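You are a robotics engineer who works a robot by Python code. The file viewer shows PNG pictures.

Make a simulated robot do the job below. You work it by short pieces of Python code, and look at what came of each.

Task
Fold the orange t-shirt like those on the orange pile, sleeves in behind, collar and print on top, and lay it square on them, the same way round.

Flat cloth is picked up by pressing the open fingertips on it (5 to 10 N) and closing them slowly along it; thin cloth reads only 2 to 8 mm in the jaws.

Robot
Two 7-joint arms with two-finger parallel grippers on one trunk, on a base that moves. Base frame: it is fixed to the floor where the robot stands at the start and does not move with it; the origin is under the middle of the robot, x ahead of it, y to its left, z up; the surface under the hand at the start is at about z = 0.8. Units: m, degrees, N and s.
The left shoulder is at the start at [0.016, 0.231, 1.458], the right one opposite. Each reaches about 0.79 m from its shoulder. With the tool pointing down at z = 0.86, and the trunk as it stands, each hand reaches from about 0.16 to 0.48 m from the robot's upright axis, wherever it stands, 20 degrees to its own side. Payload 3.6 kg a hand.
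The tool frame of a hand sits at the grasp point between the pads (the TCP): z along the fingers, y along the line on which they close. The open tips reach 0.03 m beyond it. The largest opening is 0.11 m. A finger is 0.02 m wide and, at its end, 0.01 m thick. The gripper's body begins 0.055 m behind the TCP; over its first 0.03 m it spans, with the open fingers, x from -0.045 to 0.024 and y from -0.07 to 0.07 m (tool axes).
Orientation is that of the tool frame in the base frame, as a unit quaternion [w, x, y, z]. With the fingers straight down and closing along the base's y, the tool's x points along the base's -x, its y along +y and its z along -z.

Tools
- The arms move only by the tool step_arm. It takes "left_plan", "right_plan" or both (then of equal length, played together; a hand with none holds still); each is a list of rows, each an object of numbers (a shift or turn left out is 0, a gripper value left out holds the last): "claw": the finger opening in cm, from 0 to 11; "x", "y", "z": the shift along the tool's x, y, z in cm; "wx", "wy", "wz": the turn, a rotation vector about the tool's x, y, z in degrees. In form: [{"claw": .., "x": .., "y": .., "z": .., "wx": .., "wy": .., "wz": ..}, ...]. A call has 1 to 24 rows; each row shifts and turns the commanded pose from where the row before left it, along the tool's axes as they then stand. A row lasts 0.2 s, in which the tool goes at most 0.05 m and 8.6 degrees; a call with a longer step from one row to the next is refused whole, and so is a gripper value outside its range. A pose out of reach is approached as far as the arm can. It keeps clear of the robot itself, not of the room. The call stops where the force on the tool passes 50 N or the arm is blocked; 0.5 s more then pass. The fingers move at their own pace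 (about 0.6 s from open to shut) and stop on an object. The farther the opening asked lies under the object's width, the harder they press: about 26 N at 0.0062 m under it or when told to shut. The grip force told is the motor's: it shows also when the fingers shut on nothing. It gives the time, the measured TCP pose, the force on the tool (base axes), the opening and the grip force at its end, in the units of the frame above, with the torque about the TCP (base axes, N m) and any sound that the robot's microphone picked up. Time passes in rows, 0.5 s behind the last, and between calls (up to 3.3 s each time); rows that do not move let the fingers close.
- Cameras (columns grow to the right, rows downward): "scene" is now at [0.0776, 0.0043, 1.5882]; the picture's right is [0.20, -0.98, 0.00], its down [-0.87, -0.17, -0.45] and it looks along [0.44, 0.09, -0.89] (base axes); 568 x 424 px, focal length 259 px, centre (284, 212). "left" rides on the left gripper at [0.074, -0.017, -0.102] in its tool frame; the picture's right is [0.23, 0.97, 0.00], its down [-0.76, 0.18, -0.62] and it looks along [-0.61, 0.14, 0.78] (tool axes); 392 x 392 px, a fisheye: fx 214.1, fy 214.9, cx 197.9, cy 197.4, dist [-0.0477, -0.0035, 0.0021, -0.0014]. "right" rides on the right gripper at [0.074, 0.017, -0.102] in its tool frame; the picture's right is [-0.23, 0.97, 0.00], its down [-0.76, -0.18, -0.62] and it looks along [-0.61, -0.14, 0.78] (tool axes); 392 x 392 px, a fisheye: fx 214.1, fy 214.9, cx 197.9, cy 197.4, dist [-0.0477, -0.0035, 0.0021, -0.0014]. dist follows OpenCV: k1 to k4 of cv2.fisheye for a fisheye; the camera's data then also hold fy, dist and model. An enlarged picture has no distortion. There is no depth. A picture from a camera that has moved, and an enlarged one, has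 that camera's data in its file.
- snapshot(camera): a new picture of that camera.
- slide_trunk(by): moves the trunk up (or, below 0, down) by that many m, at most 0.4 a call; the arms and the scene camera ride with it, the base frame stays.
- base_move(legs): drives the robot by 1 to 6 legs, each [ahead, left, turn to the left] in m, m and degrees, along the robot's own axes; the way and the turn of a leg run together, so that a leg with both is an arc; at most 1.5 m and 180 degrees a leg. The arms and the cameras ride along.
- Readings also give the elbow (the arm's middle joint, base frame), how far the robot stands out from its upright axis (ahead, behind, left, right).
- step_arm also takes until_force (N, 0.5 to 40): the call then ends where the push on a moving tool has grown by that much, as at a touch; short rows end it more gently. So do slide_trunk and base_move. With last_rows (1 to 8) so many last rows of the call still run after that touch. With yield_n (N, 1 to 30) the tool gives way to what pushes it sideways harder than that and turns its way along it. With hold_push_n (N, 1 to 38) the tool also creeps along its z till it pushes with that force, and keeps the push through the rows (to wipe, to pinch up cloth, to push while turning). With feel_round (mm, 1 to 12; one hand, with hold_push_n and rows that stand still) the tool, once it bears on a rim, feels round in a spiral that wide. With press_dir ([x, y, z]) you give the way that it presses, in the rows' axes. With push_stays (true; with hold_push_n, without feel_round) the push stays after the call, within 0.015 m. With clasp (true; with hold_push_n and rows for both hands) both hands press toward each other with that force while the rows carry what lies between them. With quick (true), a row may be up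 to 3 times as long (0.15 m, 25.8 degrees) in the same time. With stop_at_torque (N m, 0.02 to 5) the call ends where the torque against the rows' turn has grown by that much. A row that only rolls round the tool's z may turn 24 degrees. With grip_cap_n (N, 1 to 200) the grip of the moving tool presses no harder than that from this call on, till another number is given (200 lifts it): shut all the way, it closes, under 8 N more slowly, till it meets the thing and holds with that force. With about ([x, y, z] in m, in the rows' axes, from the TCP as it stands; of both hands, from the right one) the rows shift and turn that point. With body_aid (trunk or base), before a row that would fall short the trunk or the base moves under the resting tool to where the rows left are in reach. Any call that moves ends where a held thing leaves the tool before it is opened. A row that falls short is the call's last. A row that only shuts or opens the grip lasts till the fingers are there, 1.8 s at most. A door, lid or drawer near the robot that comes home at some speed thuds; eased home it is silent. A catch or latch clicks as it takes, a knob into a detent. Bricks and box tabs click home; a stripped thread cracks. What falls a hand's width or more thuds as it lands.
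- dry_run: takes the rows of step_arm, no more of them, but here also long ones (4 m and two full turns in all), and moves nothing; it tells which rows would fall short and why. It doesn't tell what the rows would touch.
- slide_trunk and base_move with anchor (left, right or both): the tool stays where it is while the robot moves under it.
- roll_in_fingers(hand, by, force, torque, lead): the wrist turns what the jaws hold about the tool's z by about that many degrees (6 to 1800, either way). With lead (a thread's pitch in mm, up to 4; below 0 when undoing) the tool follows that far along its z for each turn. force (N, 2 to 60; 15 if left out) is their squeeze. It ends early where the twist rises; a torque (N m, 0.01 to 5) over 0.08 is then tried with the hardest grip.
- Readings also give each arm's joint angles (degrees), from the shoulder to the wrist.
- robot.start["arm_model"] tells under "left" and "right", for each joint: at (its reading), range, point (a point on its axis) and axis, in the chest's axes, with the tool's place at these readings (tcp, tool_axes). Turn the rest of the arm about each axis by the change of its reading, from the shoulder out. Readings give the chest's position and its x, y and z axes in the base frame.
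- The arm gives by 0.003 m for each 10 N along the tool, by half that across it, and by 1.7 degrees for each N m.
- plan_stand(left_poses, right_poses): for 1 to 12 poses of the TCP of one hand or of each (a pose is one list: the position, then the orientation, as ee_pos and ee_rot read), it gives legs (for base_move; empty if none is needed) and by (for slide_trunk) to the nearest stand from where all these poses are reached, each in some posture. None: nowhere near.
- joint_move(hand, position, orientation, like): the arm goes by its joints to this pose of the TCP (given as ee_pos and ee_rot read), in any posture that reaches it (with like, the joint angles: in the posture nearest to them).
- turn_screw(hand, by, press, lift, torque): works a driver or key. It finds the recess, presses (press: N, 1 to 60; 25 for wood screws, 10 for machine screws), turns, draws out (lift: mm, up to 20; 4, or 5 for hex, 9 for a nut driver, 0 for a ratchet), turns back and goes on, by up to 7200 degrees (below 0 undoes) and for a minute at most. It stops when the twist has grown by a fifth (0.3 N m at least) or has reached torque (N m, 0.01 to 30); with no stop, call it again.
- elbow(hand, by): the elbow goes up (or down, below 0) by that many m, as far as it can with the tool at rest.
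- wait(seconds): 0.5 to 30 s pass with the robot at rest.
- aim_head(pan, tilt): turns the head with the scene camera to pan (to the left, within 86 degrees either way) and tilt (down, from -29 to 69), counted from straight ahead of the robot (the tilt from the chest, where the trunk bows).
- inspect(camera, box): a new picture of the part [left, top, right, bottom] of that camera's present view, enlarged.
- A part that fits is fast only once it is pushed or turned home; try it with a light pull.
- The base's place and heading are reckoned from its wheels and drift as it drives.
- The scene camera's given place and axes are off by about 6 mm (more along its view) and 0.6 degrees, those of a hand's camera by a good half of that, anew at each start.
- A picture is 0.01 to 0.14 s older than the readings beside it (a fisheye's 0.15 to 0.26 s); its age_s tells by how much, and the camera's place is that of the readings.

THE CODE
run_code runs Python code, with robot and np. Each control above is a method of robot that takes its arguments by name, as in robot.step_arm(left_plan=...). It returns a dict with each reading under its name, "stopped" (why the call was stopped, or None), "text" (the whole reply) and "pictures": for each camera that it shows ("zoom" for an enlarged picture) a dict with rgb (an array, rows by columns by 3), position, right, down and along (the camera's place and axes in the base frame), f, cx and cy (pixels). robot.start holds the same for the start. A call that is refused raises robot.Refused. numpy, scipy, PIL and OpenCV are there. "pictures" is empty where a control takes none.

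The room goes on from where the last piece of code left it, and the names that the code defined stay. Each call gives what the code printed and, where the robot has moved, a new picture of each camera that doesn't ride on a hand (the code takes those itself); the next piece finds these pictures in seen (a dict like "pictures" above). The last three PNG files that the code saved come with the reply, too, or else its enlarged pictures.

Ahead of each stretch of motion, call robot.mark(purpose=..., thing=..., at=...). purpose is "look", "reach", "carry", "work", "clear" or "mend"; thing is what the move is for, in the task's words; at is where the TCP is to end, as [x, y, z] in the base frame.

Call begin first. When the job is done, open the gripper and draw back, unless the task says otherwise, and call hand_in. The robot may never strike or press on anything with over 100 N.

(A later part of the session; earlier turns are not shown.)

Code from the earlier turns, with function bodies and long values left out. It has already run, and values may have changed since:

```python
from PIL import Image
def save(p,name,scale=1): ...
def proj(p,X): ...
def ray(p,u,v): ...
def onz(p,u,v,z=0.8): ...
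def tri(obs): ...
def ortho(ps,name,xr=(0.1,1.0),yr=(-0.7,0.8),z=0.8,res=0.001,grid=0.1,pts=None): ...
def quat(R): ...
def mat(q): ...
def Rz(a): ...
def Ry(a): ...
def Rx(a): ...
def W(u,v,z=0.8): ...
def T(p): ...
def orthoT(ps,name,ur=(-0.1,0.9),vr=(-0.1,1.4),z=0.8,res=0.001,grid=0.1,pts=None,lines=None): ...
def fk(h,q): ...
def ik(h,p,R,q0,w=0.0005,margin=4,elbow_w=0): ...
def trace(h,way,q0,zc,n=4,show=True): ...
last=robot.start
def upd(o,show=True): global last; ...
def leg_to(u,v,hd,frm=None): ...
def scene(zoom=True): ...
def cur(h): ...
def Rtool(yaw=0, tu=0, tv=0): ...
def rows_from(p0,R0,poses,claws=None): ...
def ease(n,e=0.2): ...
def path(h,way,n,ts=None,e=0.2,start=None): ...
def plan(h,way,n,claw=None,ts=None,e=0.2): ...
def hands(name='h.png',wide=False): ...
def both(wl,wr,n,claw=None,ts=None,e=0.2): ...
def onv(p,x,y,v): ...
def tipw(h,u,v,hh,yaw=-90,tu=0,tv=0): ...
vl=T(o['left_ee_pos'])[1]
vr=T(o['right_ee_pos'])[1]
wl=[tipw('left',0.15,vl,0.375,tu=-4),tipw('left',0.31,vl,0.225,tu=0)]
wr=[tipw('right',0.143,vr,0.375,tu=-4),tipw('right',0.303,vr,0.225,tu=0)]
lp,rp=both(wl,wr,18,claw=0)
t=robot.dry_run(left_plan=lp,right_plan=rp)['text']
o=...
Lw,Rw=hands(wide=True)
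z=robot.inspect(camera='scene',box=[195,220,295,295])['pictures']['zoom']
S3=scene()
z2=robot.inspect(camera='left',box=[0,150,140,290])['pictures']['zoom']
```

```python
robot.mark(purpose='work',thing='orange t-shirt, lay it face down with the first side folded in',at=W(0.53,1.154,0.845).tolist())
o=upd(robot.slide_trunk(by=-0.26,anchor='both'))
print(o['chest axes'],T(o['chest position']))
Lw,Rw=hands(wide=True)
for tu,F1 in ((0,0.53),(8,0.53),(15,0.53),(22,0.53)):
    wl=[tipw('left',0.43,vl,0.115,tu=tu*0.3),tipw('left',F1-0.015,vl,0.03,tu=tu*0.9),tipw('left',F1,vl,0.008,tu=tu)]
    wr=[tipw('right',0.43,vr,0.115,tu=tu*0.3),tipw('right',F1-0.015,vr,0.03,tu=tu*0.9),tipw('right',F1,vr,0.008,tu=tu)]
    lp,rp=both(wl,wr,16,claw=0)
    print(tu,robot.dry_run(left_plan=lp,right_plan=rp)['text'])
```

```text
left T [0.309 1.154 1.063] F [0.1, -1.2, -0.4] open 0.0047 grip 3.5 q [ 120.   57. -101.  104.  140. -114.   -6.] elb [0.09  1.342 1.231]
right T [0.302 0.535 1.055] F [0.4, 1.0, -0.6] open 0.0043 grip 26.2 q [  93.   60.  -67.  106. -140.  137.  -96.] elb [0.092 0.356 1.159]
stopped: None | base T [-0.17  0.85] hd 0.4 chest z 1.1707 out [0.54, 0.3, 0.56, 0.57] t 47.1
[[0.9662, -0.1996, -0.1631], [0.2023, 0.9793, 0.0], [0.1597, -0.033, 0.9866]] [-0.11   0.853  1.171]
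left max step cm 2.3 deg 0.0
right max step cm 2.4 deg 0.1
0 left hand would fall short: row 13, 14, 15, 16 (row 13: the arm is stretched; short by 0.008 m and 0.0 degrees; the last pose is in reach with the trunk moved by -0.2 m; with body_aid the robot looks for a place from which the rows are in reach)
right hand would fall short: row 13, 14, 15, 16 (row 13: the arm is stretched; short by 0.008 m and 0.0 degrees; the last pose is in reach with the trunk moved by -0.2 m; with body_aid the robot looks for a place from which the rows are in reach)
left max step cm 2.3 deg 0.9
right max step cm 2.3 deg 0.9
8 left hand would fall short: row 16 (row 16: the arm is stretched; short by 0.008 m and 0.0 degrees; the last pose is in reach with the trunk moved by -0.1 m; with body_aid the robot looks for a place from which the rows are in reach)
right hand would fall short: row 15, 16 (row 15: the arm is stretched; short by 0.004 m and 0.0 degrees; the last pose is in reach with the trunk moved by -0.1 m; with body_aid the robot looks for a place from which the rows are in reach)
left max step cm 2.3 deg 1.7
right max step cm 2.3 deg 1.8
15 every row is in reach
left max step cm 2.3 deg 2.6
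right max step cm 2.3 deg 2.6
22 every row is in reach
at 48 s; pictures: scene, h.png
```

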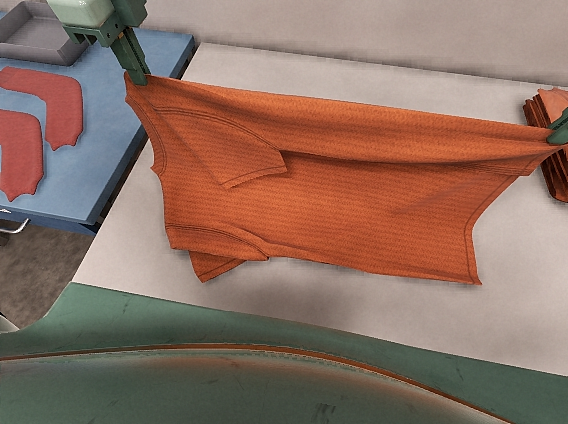

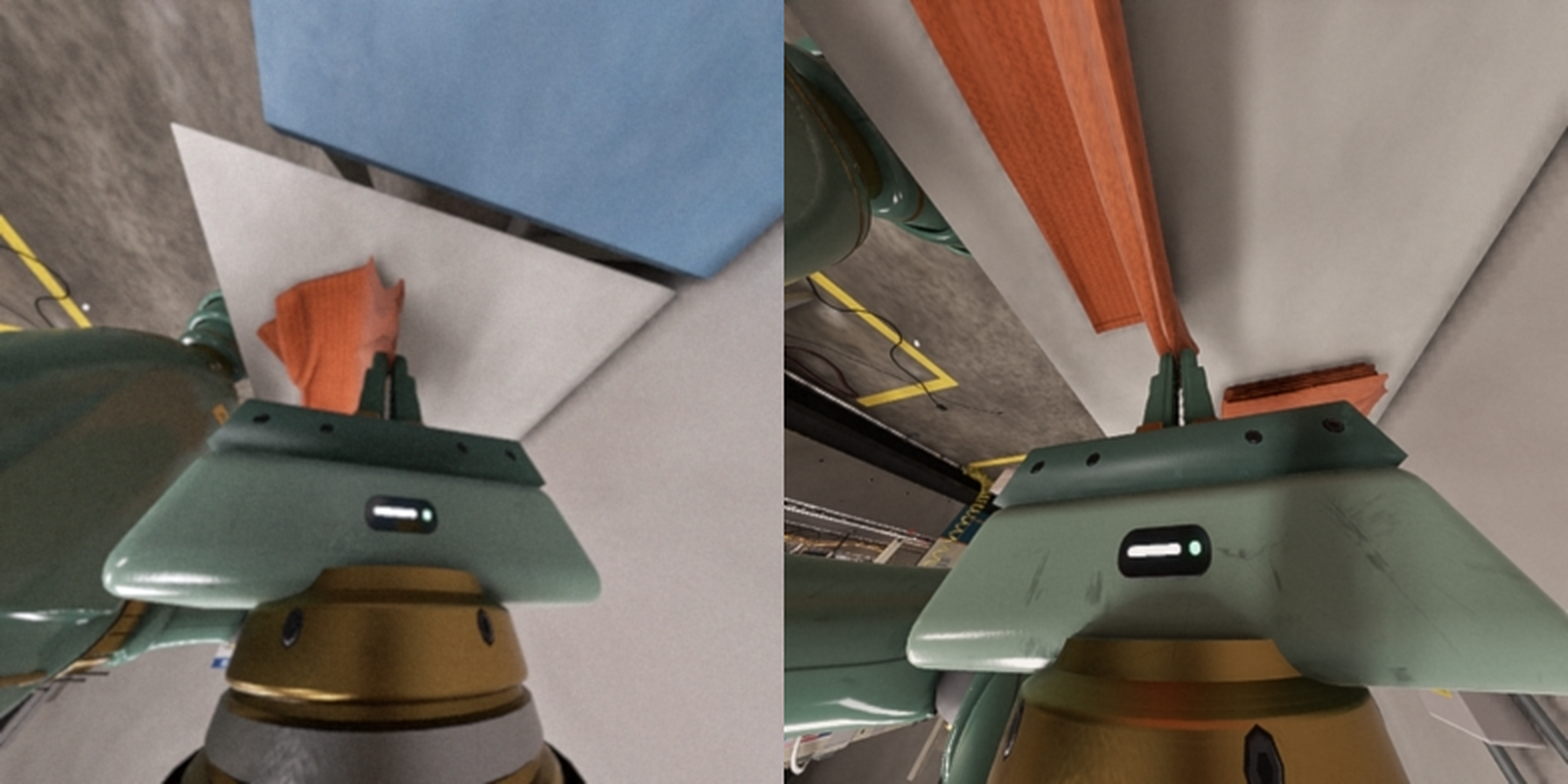

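```python
tu=10;F1=0.518
wl=[tipw('left',0.42,vl,0.118,tu=tu*0.3),tipw('left',F1-0.022,vl,0.035,tu=tu*0.9),tipw('left',F1,vl,0.009,tu=tu)]
wr=[tipw('right',0.415,vr,0.118,tu=tu*0.3),tipw('right',F1-0.026,vr,0.035,tu=tu*0.9),tipw('right',F1-0.004,vr,0.009,tu=tu)]
lp,rp=both(wl,wr,18,claw=0)
t=robot.dry_run(left_plan=lp,right_plan=rp)['text'];print(t)
if 'every row' in t:
    o=upd(robot.step_arm(left_plan=lp,right_plan=rp))
hands()
S4=scene(); orthoT(S4,'o1.png',ur=(-0.1,0.7),vr=(0.3,1.4),z=0.805)
```

```text
left max step cm 2.0 deg 1.1
right max step cm 2.0 deg 1.1
every row is in reach
left T [0.512 1.154 0.845] F [-0.7, -0.8, 0.8] open 0.0047 grip 4.2 q [ 86.  22. -90.  35. 107. -80. -54.] elb [0.198 1.187 1.099]
right T [0.51  0.534 0.837] F [-0.4, 1.0, 0.3] open 0.0043 grip 25.6 q [  78.   24.  -64.   37. -142.   87. -105.] elb [0.19  0.511 1.069]
stopped: None | base T [-0.17  0.85] hd 0.4 chest z 1.1708 out [0.73, 0.3, 0.4, 0.41] t 52.1
TEXT ["left joints allow a turn about the tool's z of: [120.0, -230.0]", "right joints allow a turn about the tool's z of: [280.0, -70.0]"]
at 52 s; pictures: scene, h.png, o1.png
```

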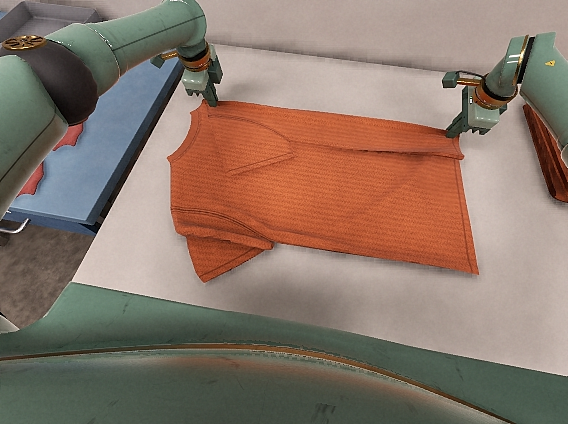

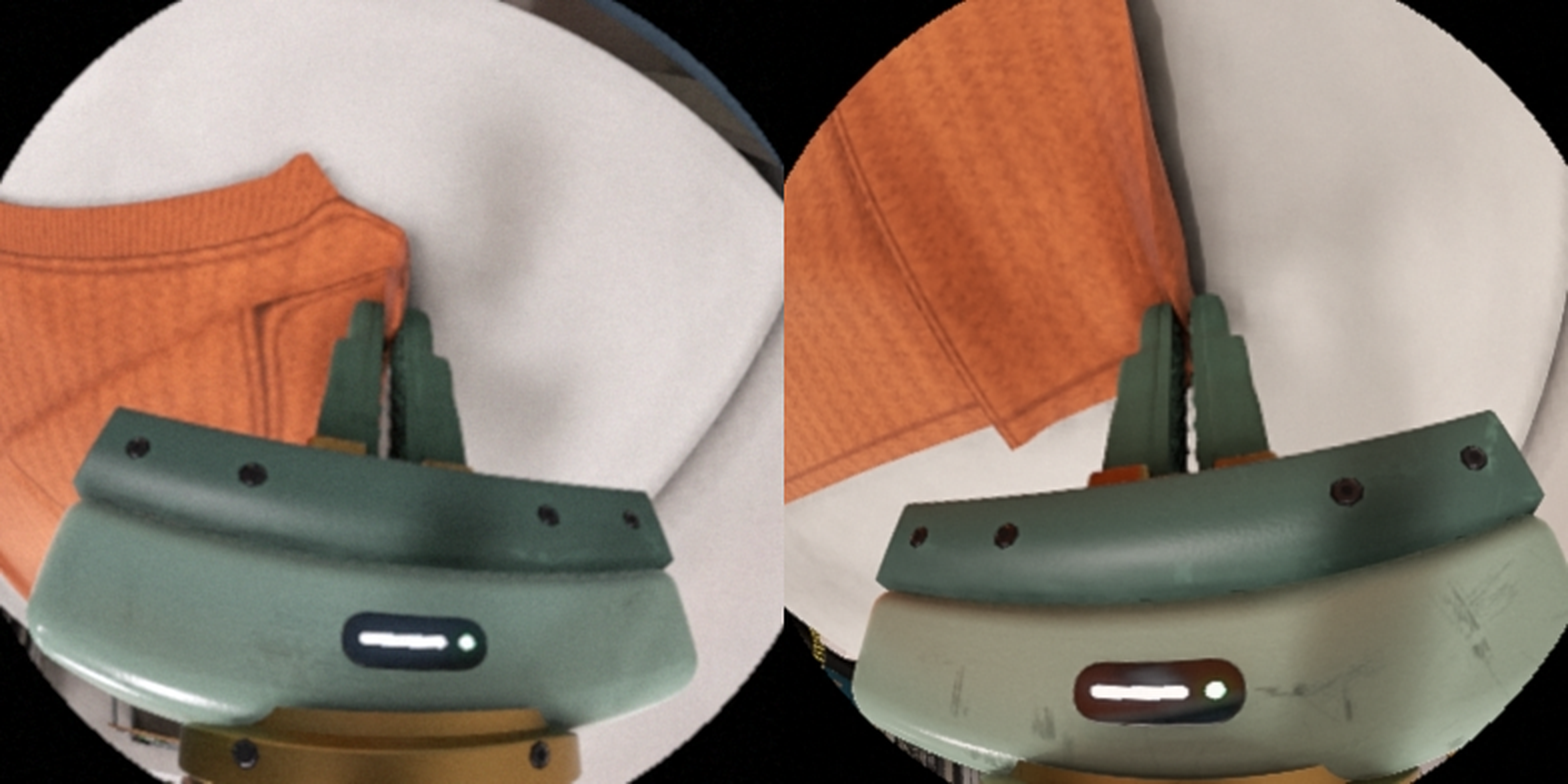

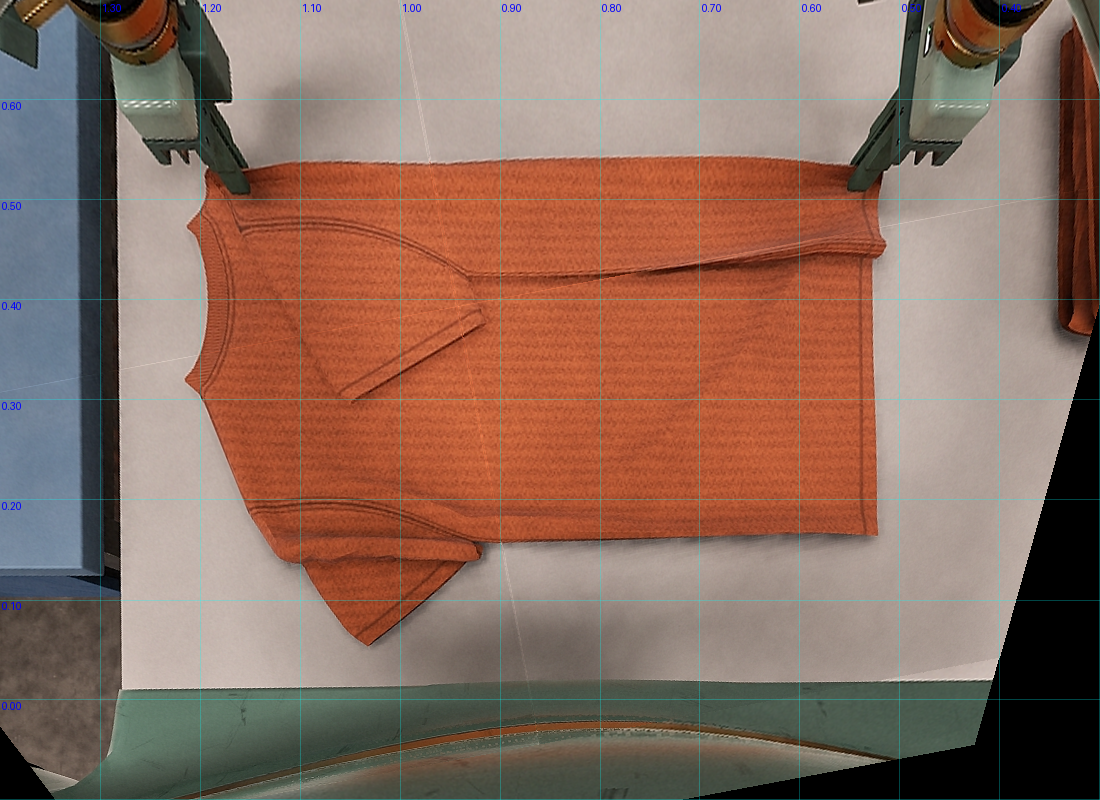

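```python
for us in (0.07,0.09):
    wl=[tipw('left',0.522,vl,0.05,tu=12),tipw('left',0.35,1.12,0.10,tu=4),tipw('left',us,1.0,0.05),tipw('left',us,1.0,0.0)]
    wr=[tipw('right',0.518,vr,0.05,tu=12),tipw('right',0.38,0.53,0.10,tu=4),tipw('right',0.165,0.525,0.05),tipw('right',0.165,0.525,0.0)]
    lp,rp=both(wl,wr,24)
    print(us,robot.dry_run(left_plan=lp,right_plan=rp)['text'])
```

```text
left max step cm 3.8 deg 1.3
right max step cm 2.9 deg 1.3
0.07 left hand would fall short: row 17, 18, 19 (row 17: joint 4 at its end (1 is at the shoulder); short by 0.029 m and 0.0 degrees; the last pose is in reach with the trunk moved by 0.05 m; with body_aid the robot looks for a place from which the rows are in reach)
left max step cm 3.6 deg 1.2
right max step cm 2.9 deg 1.3
0.09 left hand would fall short: row 18, 19 (row 18: joint 4 at its end (1 is at the shoulder); short by 0.026 m and 0.0 degrees; another posture of the arm reaches the last pose; with body_aid the robot looks for a place from which the rows are in reach)
at 52 s; pictures: scene
```

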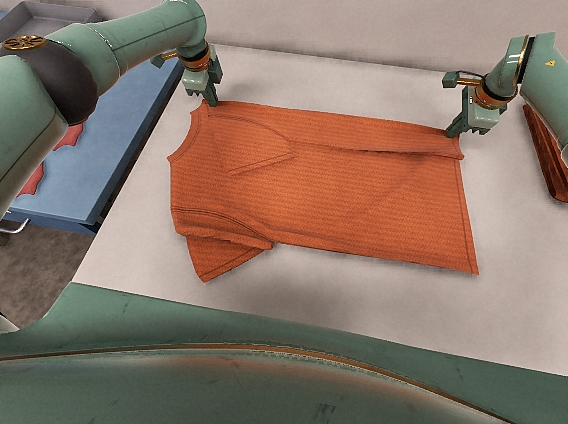

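```python
wl=[tipw('left',0.520,vl,0.045,tu=11),tipw('left',0.44,1.13,0.07,tu=7),tipw('left',0.20,1.03,0.05)]
wr=[tipw('right',0.516,vr,0.045,tu=11),tipw('right',0.44,0.53,0.07,tu=7),tipw('right',0.23,0.525,0.05)]
lp,rp=both(wl,wr,16,claw=[3.0]*6+[4.0]*10,ts=[0.25,0.45,1.0])
op=[{'claw':3.0}]
t=robot.dry_run(left_plan=op+lp,right_plan=op+rp)['text'];print(t)
if 'every row' in t:
    robot.mark(purpose='clear',thing='orange t-shirt, first fold',at=wl[-1][0].tolist())
    o=upd(robot.step_arm(left_plan=op+lp,right_plan=op+rp))
    robot.mark(purpose='reach',thing='orange t-shirt, second sleeve and hem corner',at=W(0.2,1.03,0.95).tolist())
    o=upd(robot.slide_trunk(by=0.06))
Lw,Rw=hands(wide=True)
S5=scene(); orthoT(S5,'o1.png',ur=(-0.1,0.7),vr=(0.3,1.4),z=0.805)
```

```text
left max step cm 4.0 deg 1.5
right max step cm 3.7 deg 1.5
every row is in reach
left T [0.2   1.03  0.888] F [0.1, 0.0, 0.1] open 0.0398 grip 0.0 q [  97.   47. -107.  129.  104.  -92.   21.] elb [0.14  1.304 1.151]
right T [0.23  0.525 0.88 ] F [0.3, 0.3, 0.2] open 0.0402 grip 0.0 q [  61.   70.  -66.  122. -140.  104.  -74.] elb [0.021 0.328 1.098]
stopped: None | base T [-0.17  0.85] hd 0.4 chest z 1.1714 out [0.46, 0.3, 0.52, 0.6] t 61.0
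TEXT ["left joints allow a turn about the tool's z of: [200.0, -150.0]", "right joints allow a turn about the tool's z of: [260.0, -100.0]"]
left T [0.201 1.03  0.946] F [0.1, 0.3, 0.2] open 0.0398 grip 0.1 q [  93.   46. -105.  125.  105.  -92.   18.] elb [0.124 1.3   1.208]
right T [0.231 0.525 0.938] F [0.3, 0.2, 0.1] open 0.0402 grip 0.1 q [  62.   68.  -69.  117. -139.  104.  -75.] elb [0.016 0.333 1.158]
stopped: None | base T [-0.17  0.85] hd 0.4 chest z 1.231 out [0.46, 0.3, 0.51, 0.59] t 62.3
at 62 s; pictures: scene, h.png, o1.png
```

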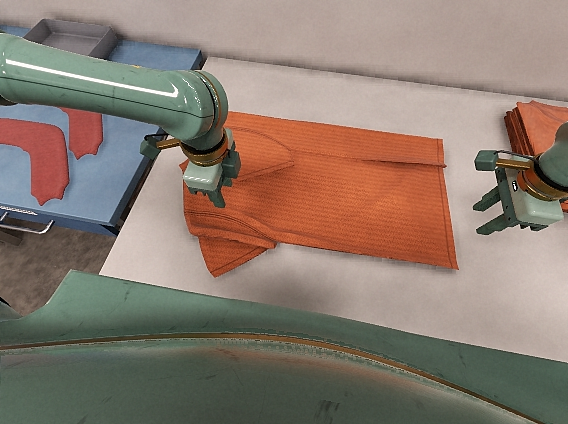

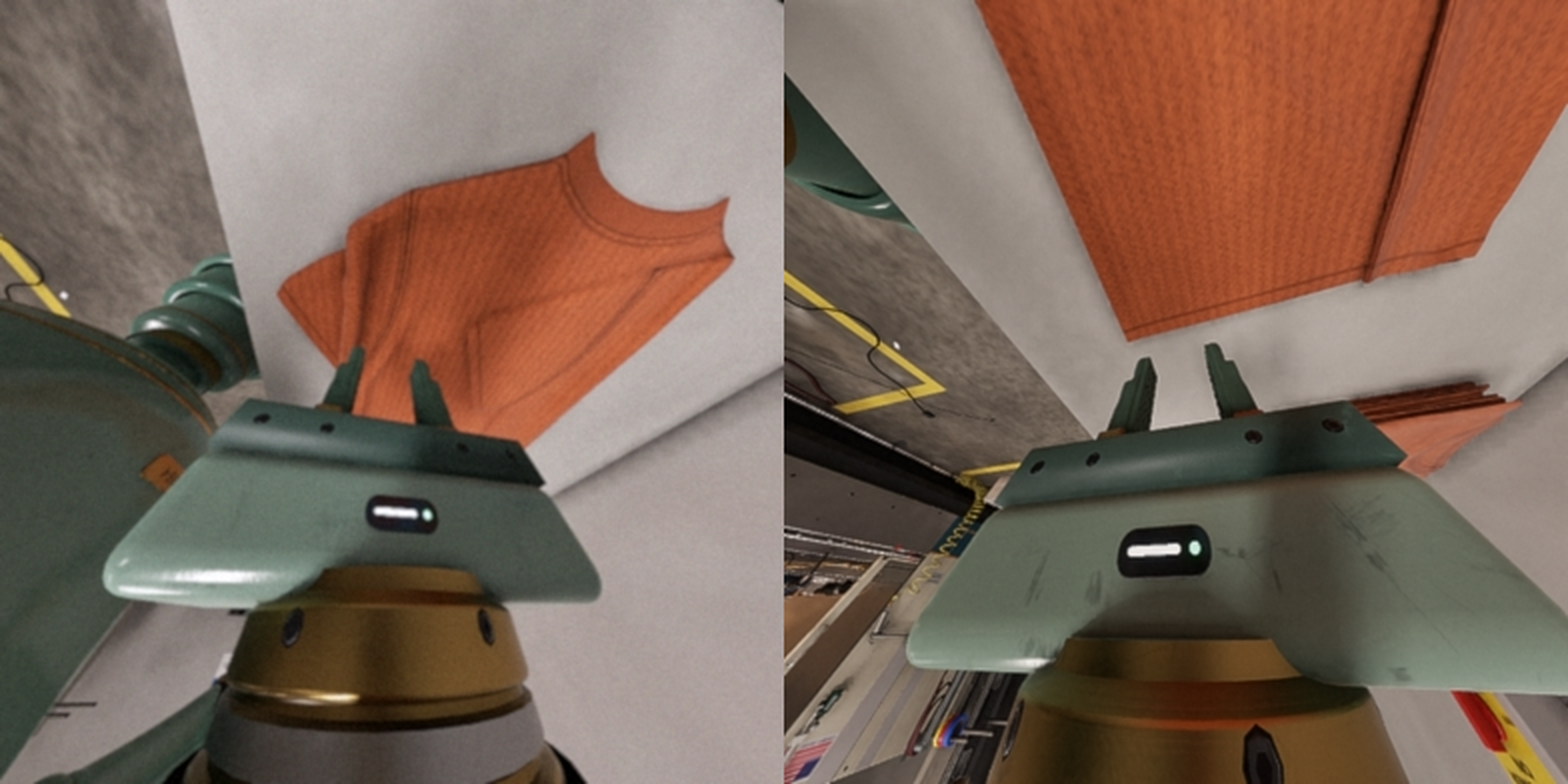

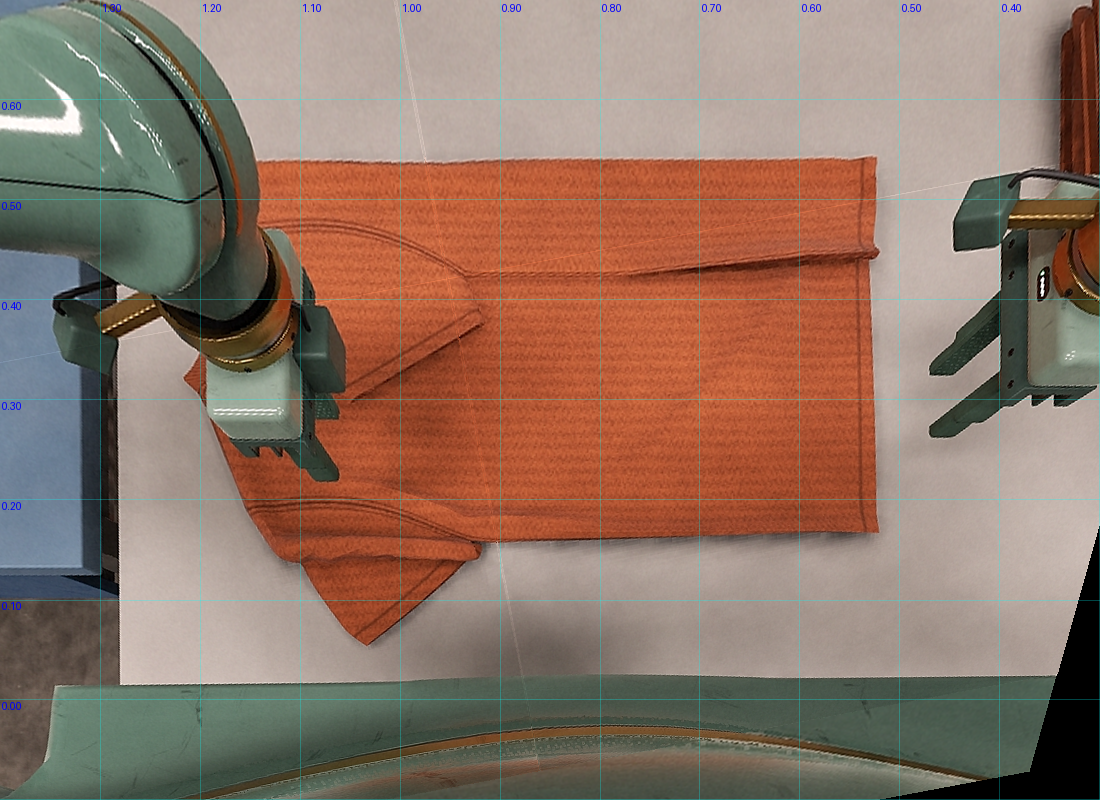

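```python
Lz=robot.inspect(camera='left',box=[70,30,330,230])['pictures']['zoom']; Rz_=robot.inspect(camera='right',box=[100,60,360,220])['pictures']['zoom']
orthoT([Lw,Lz],'a.png',ur=(0.0,0.6),vr=(0.85,1.3),z=0.808,res=0.0006,grid=0.05)
orthoT([Rw,Rz_],'b.png',ur=(0.0,0.6),vr=(0.4,0.85),z=0.80,res=0.0006,grid=0.05)
Image.fromarray(np.hstack([np.array(Image.open('a.png')),np.array(Image.open('b.png'))])).save('o2.png')
z=robot.inspect(camera='scene',box=[185,195,295,285])['pictures']['zoom']; save(z,'a.png',2)
z=robot.inspect(camera='scene',box=[360,120,460,195])['pictures']['zoom']; save(z,'b.png',2)
Image.open('o2.png').save('o3.png')
```

```text
at 62 s; pictures: a.png, b.png, o3.png
```

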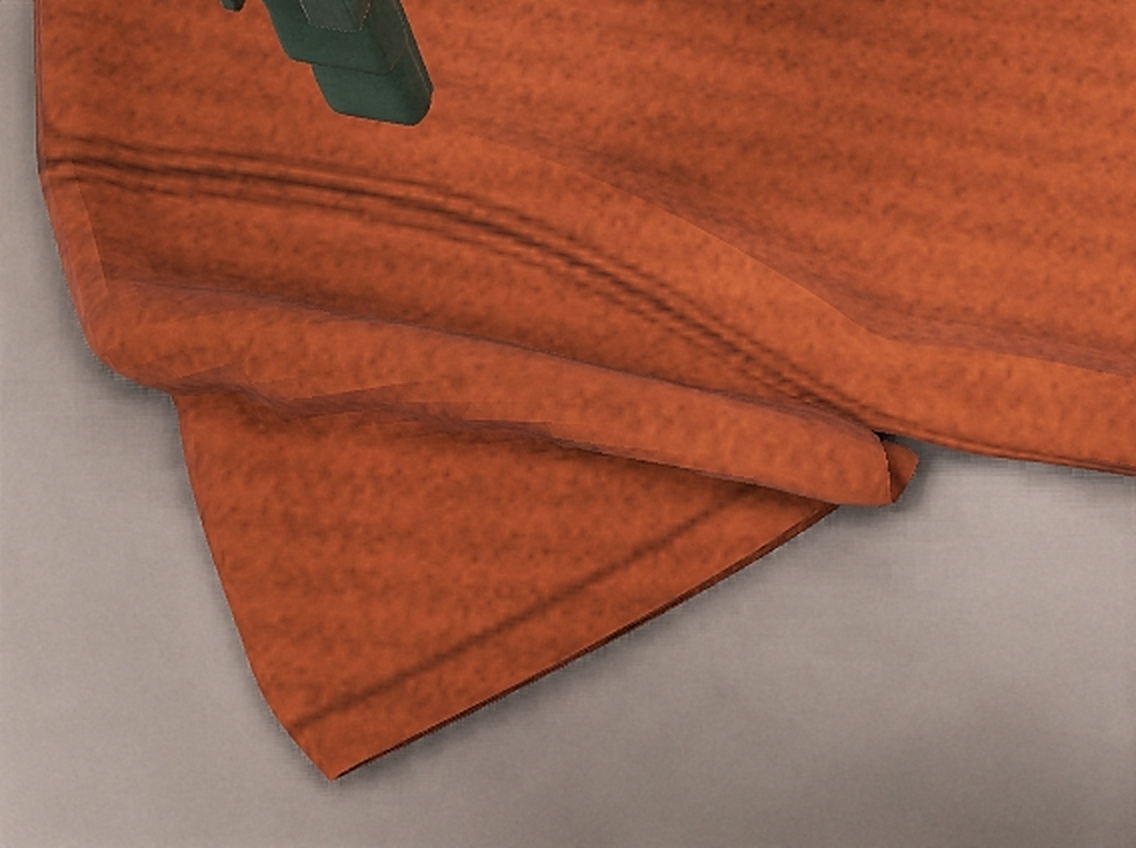

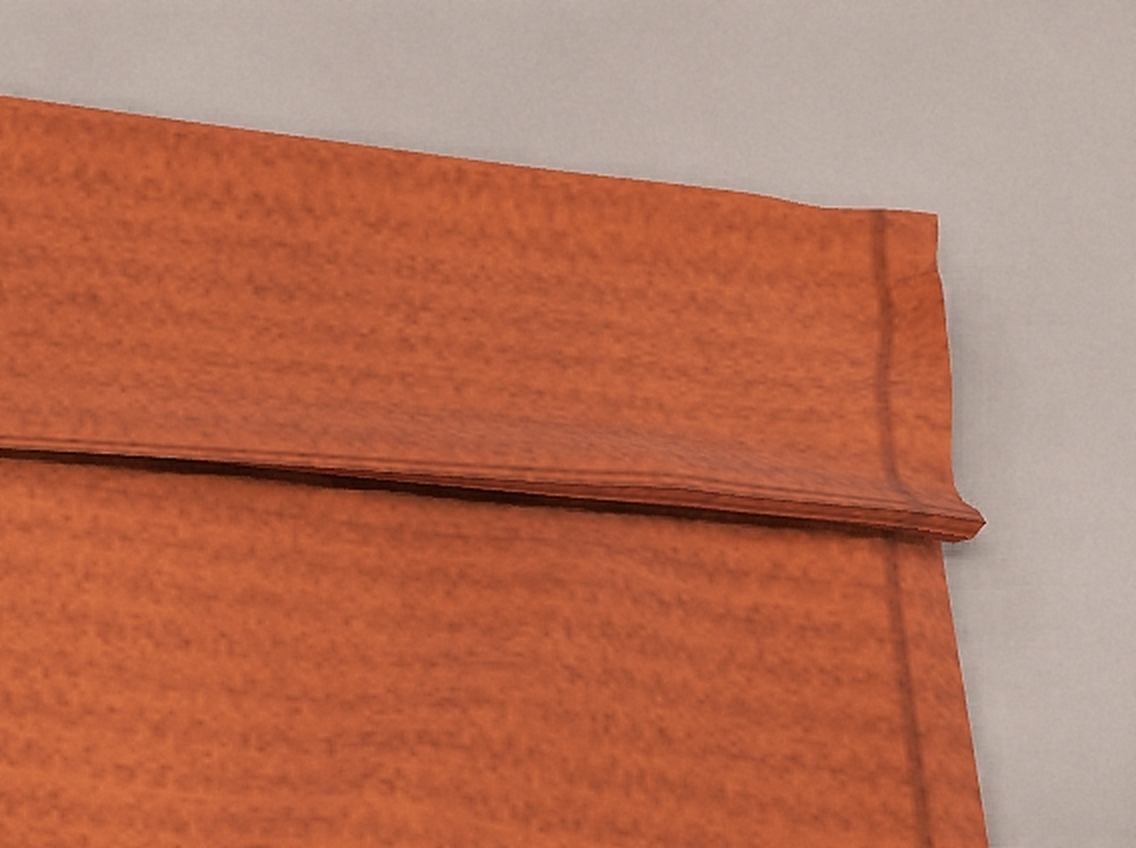

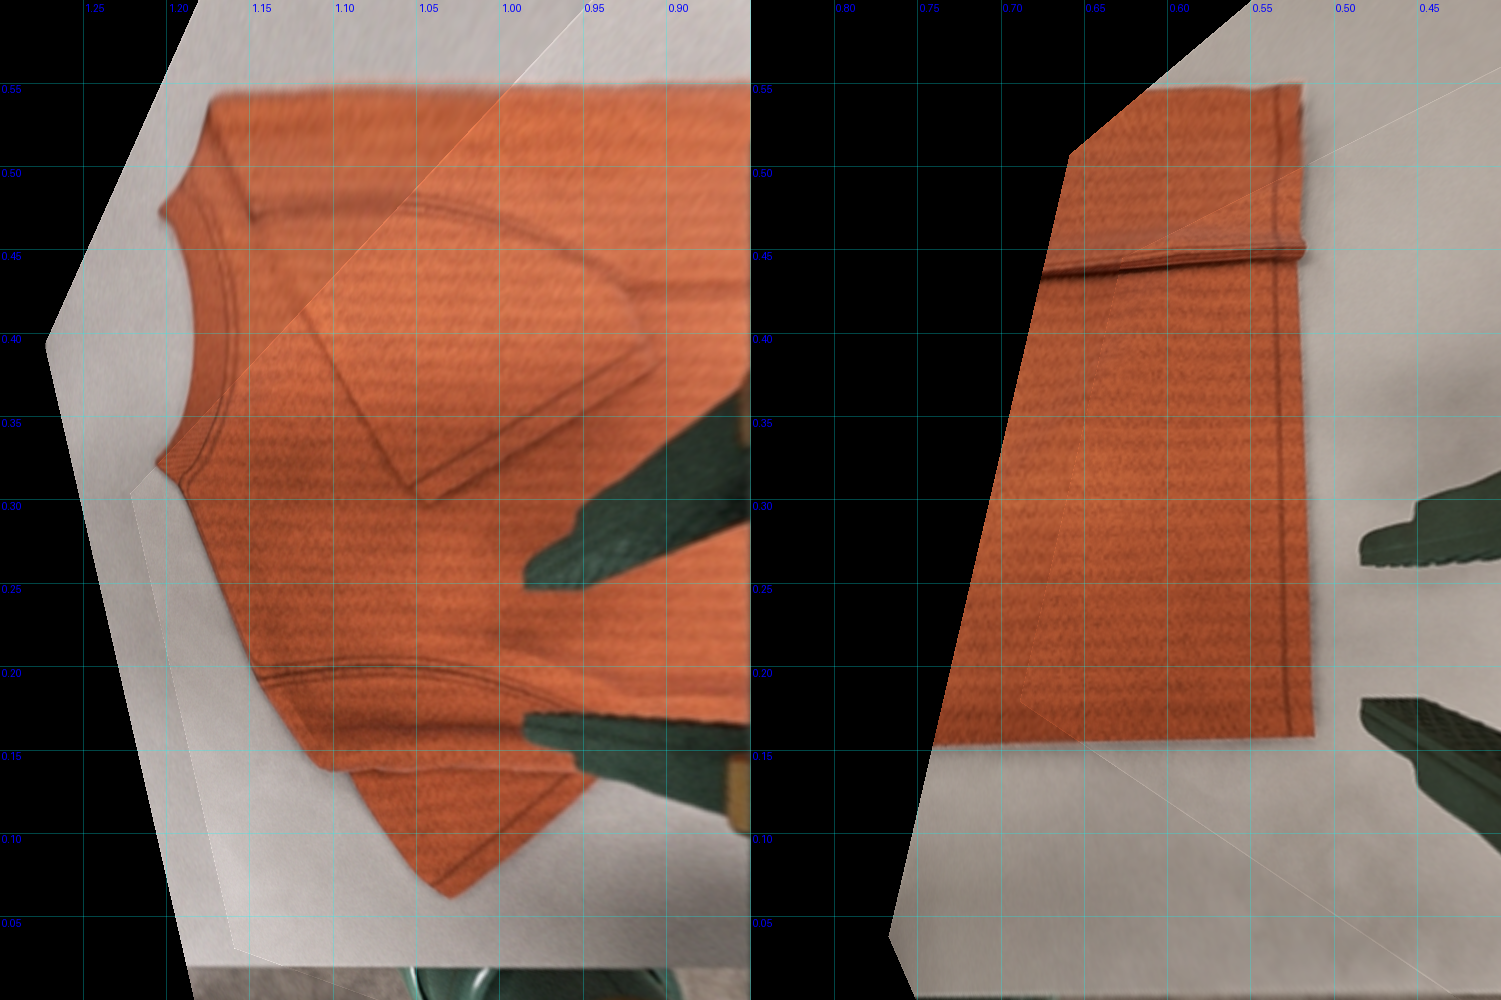

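```python
wl=[tipw('left',0.105,1.003,0.05),tipw('left',0.093,1.0,0.02),tipw('left',0.093,1.0,0.006)]
wr=[tipw('right',0.175,0.530,0.05),tipw('right',0.166,0.531,0.02),tipw('right',0.166,0.531,0.006)]
lp,rp=both(wl,wr,9,claw=4.0)
t=robot.dry_run(left_plan=lp,right_plan=rp)['text'];print(t)
if 'every row' in t:
    robot.mark(purpose='reach',thing='orange t-shirt, second sleeve and hem corner',at=wl[-1][0].tolist())
    o=upd(robot.step_arm(left_plan=lp,right_plan=rp))
    o=upd(robot.step_arm(left_plan=[{}]*6,right_plan=[{}]*6,hold_push_n=7))
hands()
```

```text
left max step cm 2.3 deg 0.0
right max step cm 1.7 deg 0.1
every row is in reach
left T [0.092 0.999 0.844] F [0.1, 0.1, 0.3] open 0.0398 grip 0.1 q [  76.   39. -115.  132.   78.  -90.   38.] elb [0.127 1.271 1.126]
right T [0.166 0.532 0.837] F [0.5, 0.1, -0.1] open 0.0402 grip 0.0 q [  46.   70.  -74.  120. -146.   86.  -61.] elb [-0.014  0.329  1.13 ]
stopped: None | base T [-0.17  0.85] hd 0.4 chest z 1.2311 out [0.39, 0.3, 0.49, 0.59] t 64.5
TEXT ["left joints allow a turn about the tool's z of: [220.0, -130.0]", "right joints allow a turn about the tool's z of: [250.0, -120.0]"]
left T [0.092 1.    0.834] F [-0.1, 0.6, 6.5] open 0.0398 grip 0.1 q [  74.   39. -115.  131.   76.  -89.   38.] elb [0.124 1.271 1.12 ]
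right T [0.166 0.532 0.83 ] F [-0.3, -0.2, 5.9] open 0.0402 grip 0.1 q [  45.   69.  -74.  120. -147.   84.  -60.] elb [-0.014  0.33   1.127]
stopped: None | base T [-0.17  0.85] hd 0.4 chest z 1.2312 out [0.39, 0.3, 0.49, 0.59] t 66.0
TEXT ["left joints allow a turn about the tool's z of: [220.0, -140.0]", "right joints allow a turn about the tool's z of: [250.0, -120.0]"]
at 66 s; pictures: scene, h.png
```

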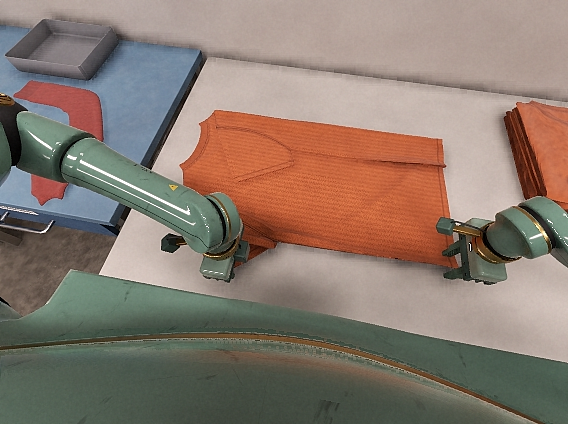

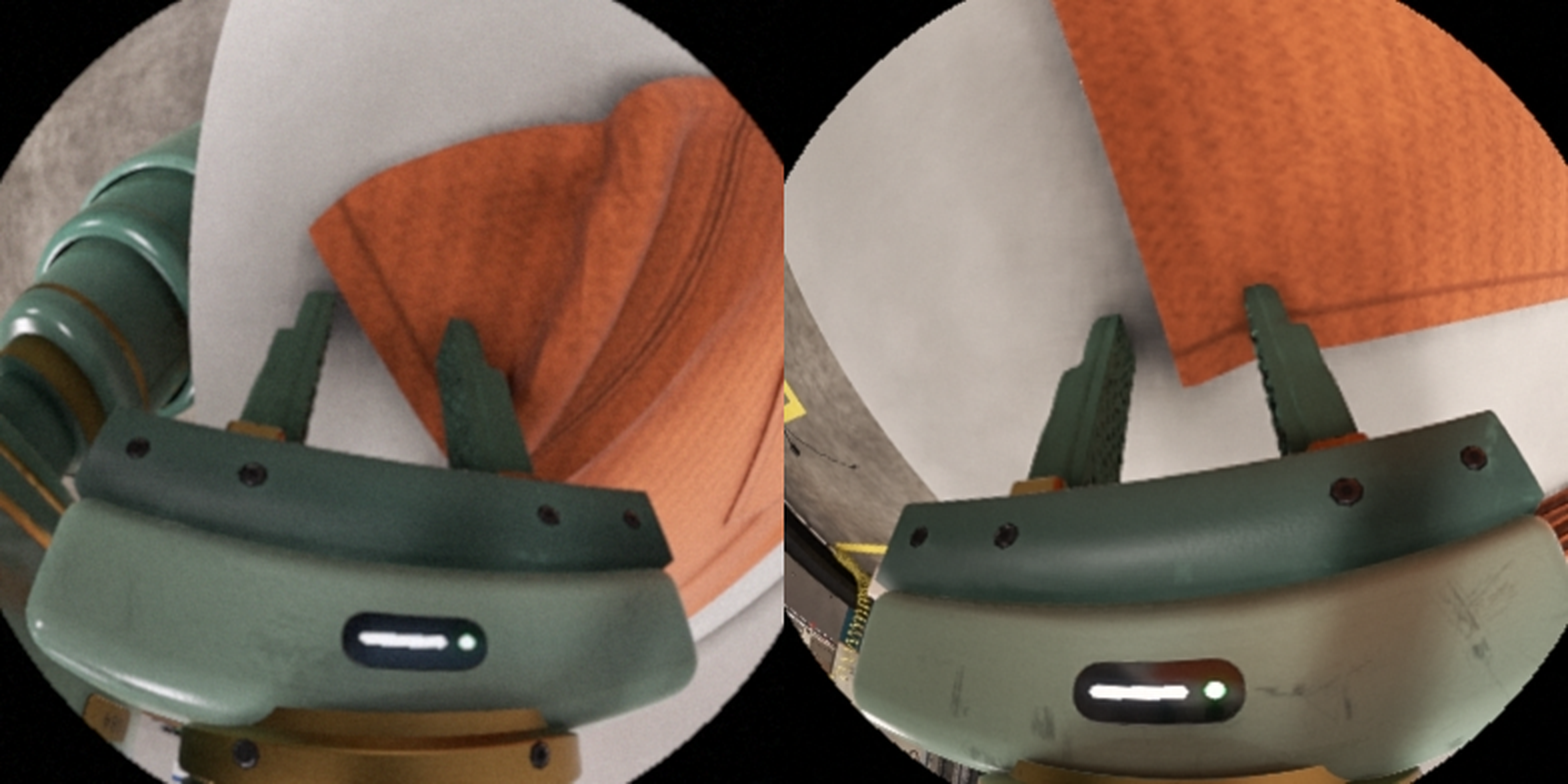

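```python
robot.mark(purpose='work',thing='orange t-shirt, pinch cuff and hem corner',at=list(last['left_ee_pos']))
cl=[3.5,3.0,2.5,2.0,1.4,0,0]
o=upd(robot.step_arm(left_plan=[{'claw':c} for c in cl],right_plan=[{'claw':c} for c in cl],hold_push_n=7))
hands()
S6=scene(); orthoT(S6,'o1.png',ur=(-0.1,0.7),vr=(0.3,1.4),z=0.805)
zl=robot.inspect(camera='left',box=[150,110,250,210])['pictures']['zoom'];zr=robot.inspect(camera='right',box=[150,110,250,210])['pictures']['zoom']
Image.fromarray(np.hstack([zl['rgb'],zr['rgb']])).resize((1568,784),Image.LANCZOS).save('a.png')
```

```text
left T [0.092 0.999 0.834] F [0.5, 1.3, 7.0] open 0.0035 grip 5.1 q [  74.   39. -115.  131.   76.  -89.   38.] elb [0.124 1.271 1.12 ]
right T [0.166 0.532 0.83 ] F [0.6, 0.0, 6.4] open 0.0027 grip 10.8 q [  45.   69.  -74.  120. -147.   84.  -61.] elb [-0.014  0.33   1.127]
stopped: None | base T [-0.17  0.85] hd 0.4 chest z 1.2311 out [0.39, 0.3, 0.49, 0.59] t 73.4
TEXT ["left joints allow a turn about the tool's z of: [220.0, -140.0]", "right joints allow a turn about the tool's z of: [250.0, -120.0]"]
at 73 s; pictures: scene, h.png, o1.png, a.png
```

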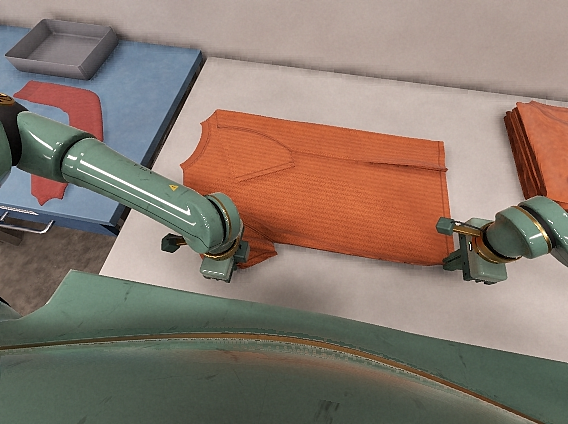

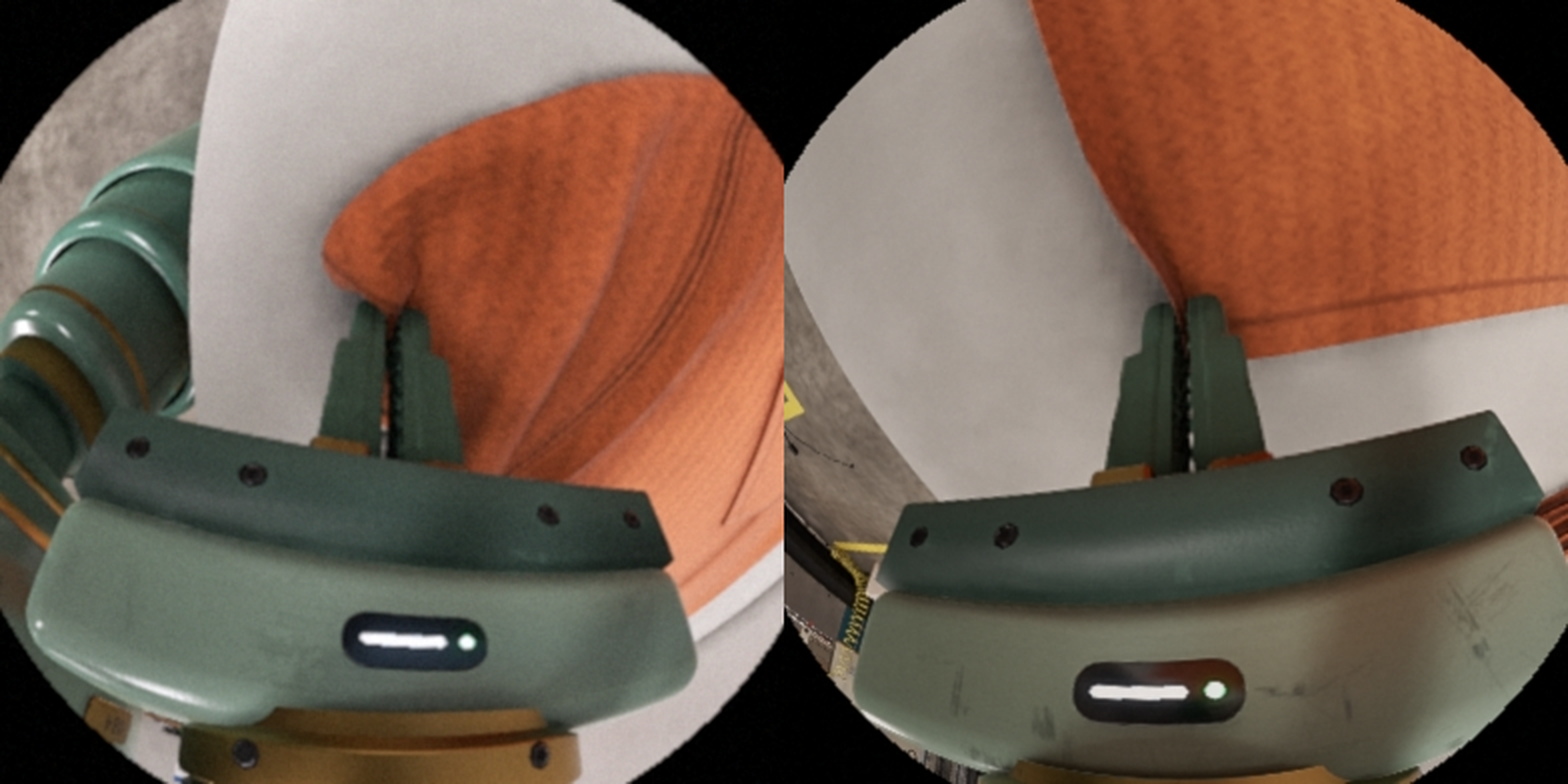

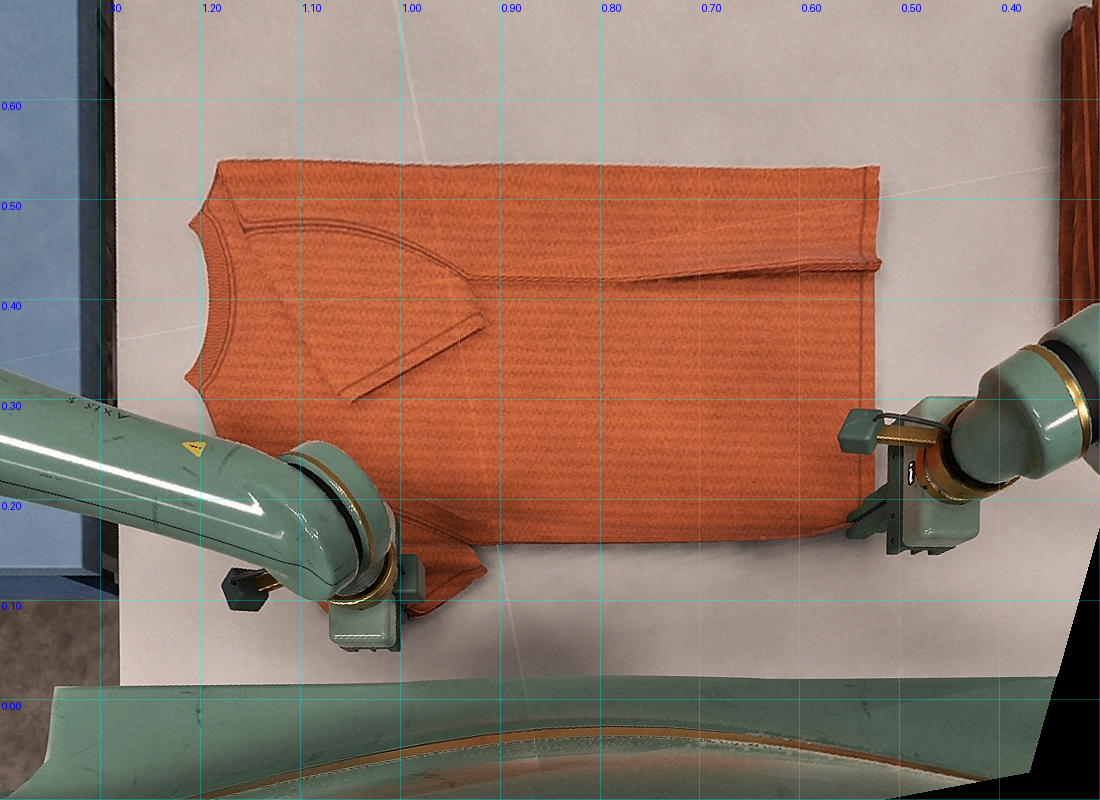

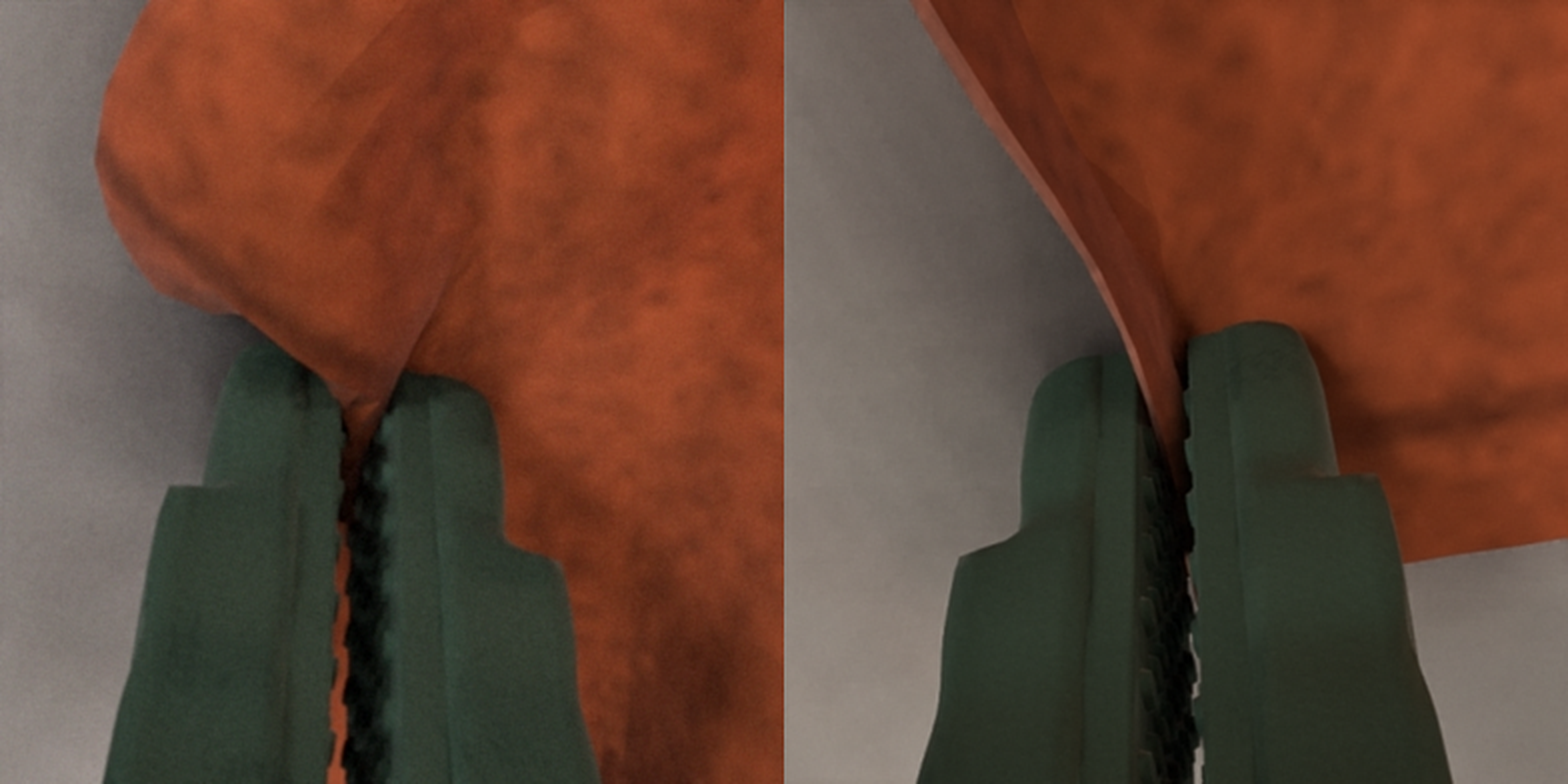

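```python
pl=[(0.095,0.05),(0.13,0.12),(0.20,0.162),(0.259,0.17),(0.33,0.155),(0.40,0.105),(0.44,0.05),(0.455,0.016)]
pr=[(0.168,0.022),(0.19,0.055),(0.228,0.074),(0.2575,0.08),(0.29,0.073),(0.323,0.052),(0.341,0.028),(0.347,0.013)]
ts=np.cumsum([0.05,0.078,0.08,0.06,0.072,0.086,0.068,0.045]); fr=ts/ts[-1]
for tl in (0,4,8):
    wl=[tipw('left',a,1.001+0.003*min(1,3*f),b,tu=tl*f) for (a,b),f in zip(pl,fr)]
    wr=[tipw('right',a,0.531-0.002*min(1,3*f),b,tu=-25*max(0,2*f-1)) for (a,b),f in zip(pr,fr)]
    lp,rp=both(wl,wr,24,claw=0,ts=ts)
    t=robot.dry_run(left_plan=lp,right_plan=rp)['text'];print(tl,t)
    if 'every row' in t: break
if 'every row' in t:
    robot.mark(purpose='work',thing='orange t-shirt, fold the second side and sleeve in',at=wl[-1][0].tolist())
    o=upd(robot.step_arm(left_plan=lp,right_plan=rp))
    hands(wide=True)
    S7=scene(); orthoT(S7,'o1.png',ur=(-0.1,0.7),vr=(0.3,1.4),z=0.805)
```

```text
left max step cm 2.9 deg 0.0
right max step cm 1.5 deg 2.5
0 every row is in reach
left T [0.455 1.005 0.851] F [0.2, 0.1, 0.6] open 0.0035 grip 5.0 q [ 78.  -2. -90.  14. 110. -86. -48.] elb [0.184 1.055 1.131]
right T [0.359 0.529 0.836] F [1.0, 0.5, 0.0] open 0.0027 grip 10.0 q [  73.   22.  -86.   28. -131.  115. -122.] elb [0.171 0.525 1.114]
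stopped: None | base T [-0.17  0.85] hd 0.4 chest z 1.231 out [0.68, 0.3, 0.3, 0.4] t 78.7
TEXT ["left joints allow a turn about the tool's z of: [120.0, -220.0]", "right joints allow a turn about the tool's z of: [300.0, -50.0]"]
at 79 s; pictures: scene, h.png, o1.png
```

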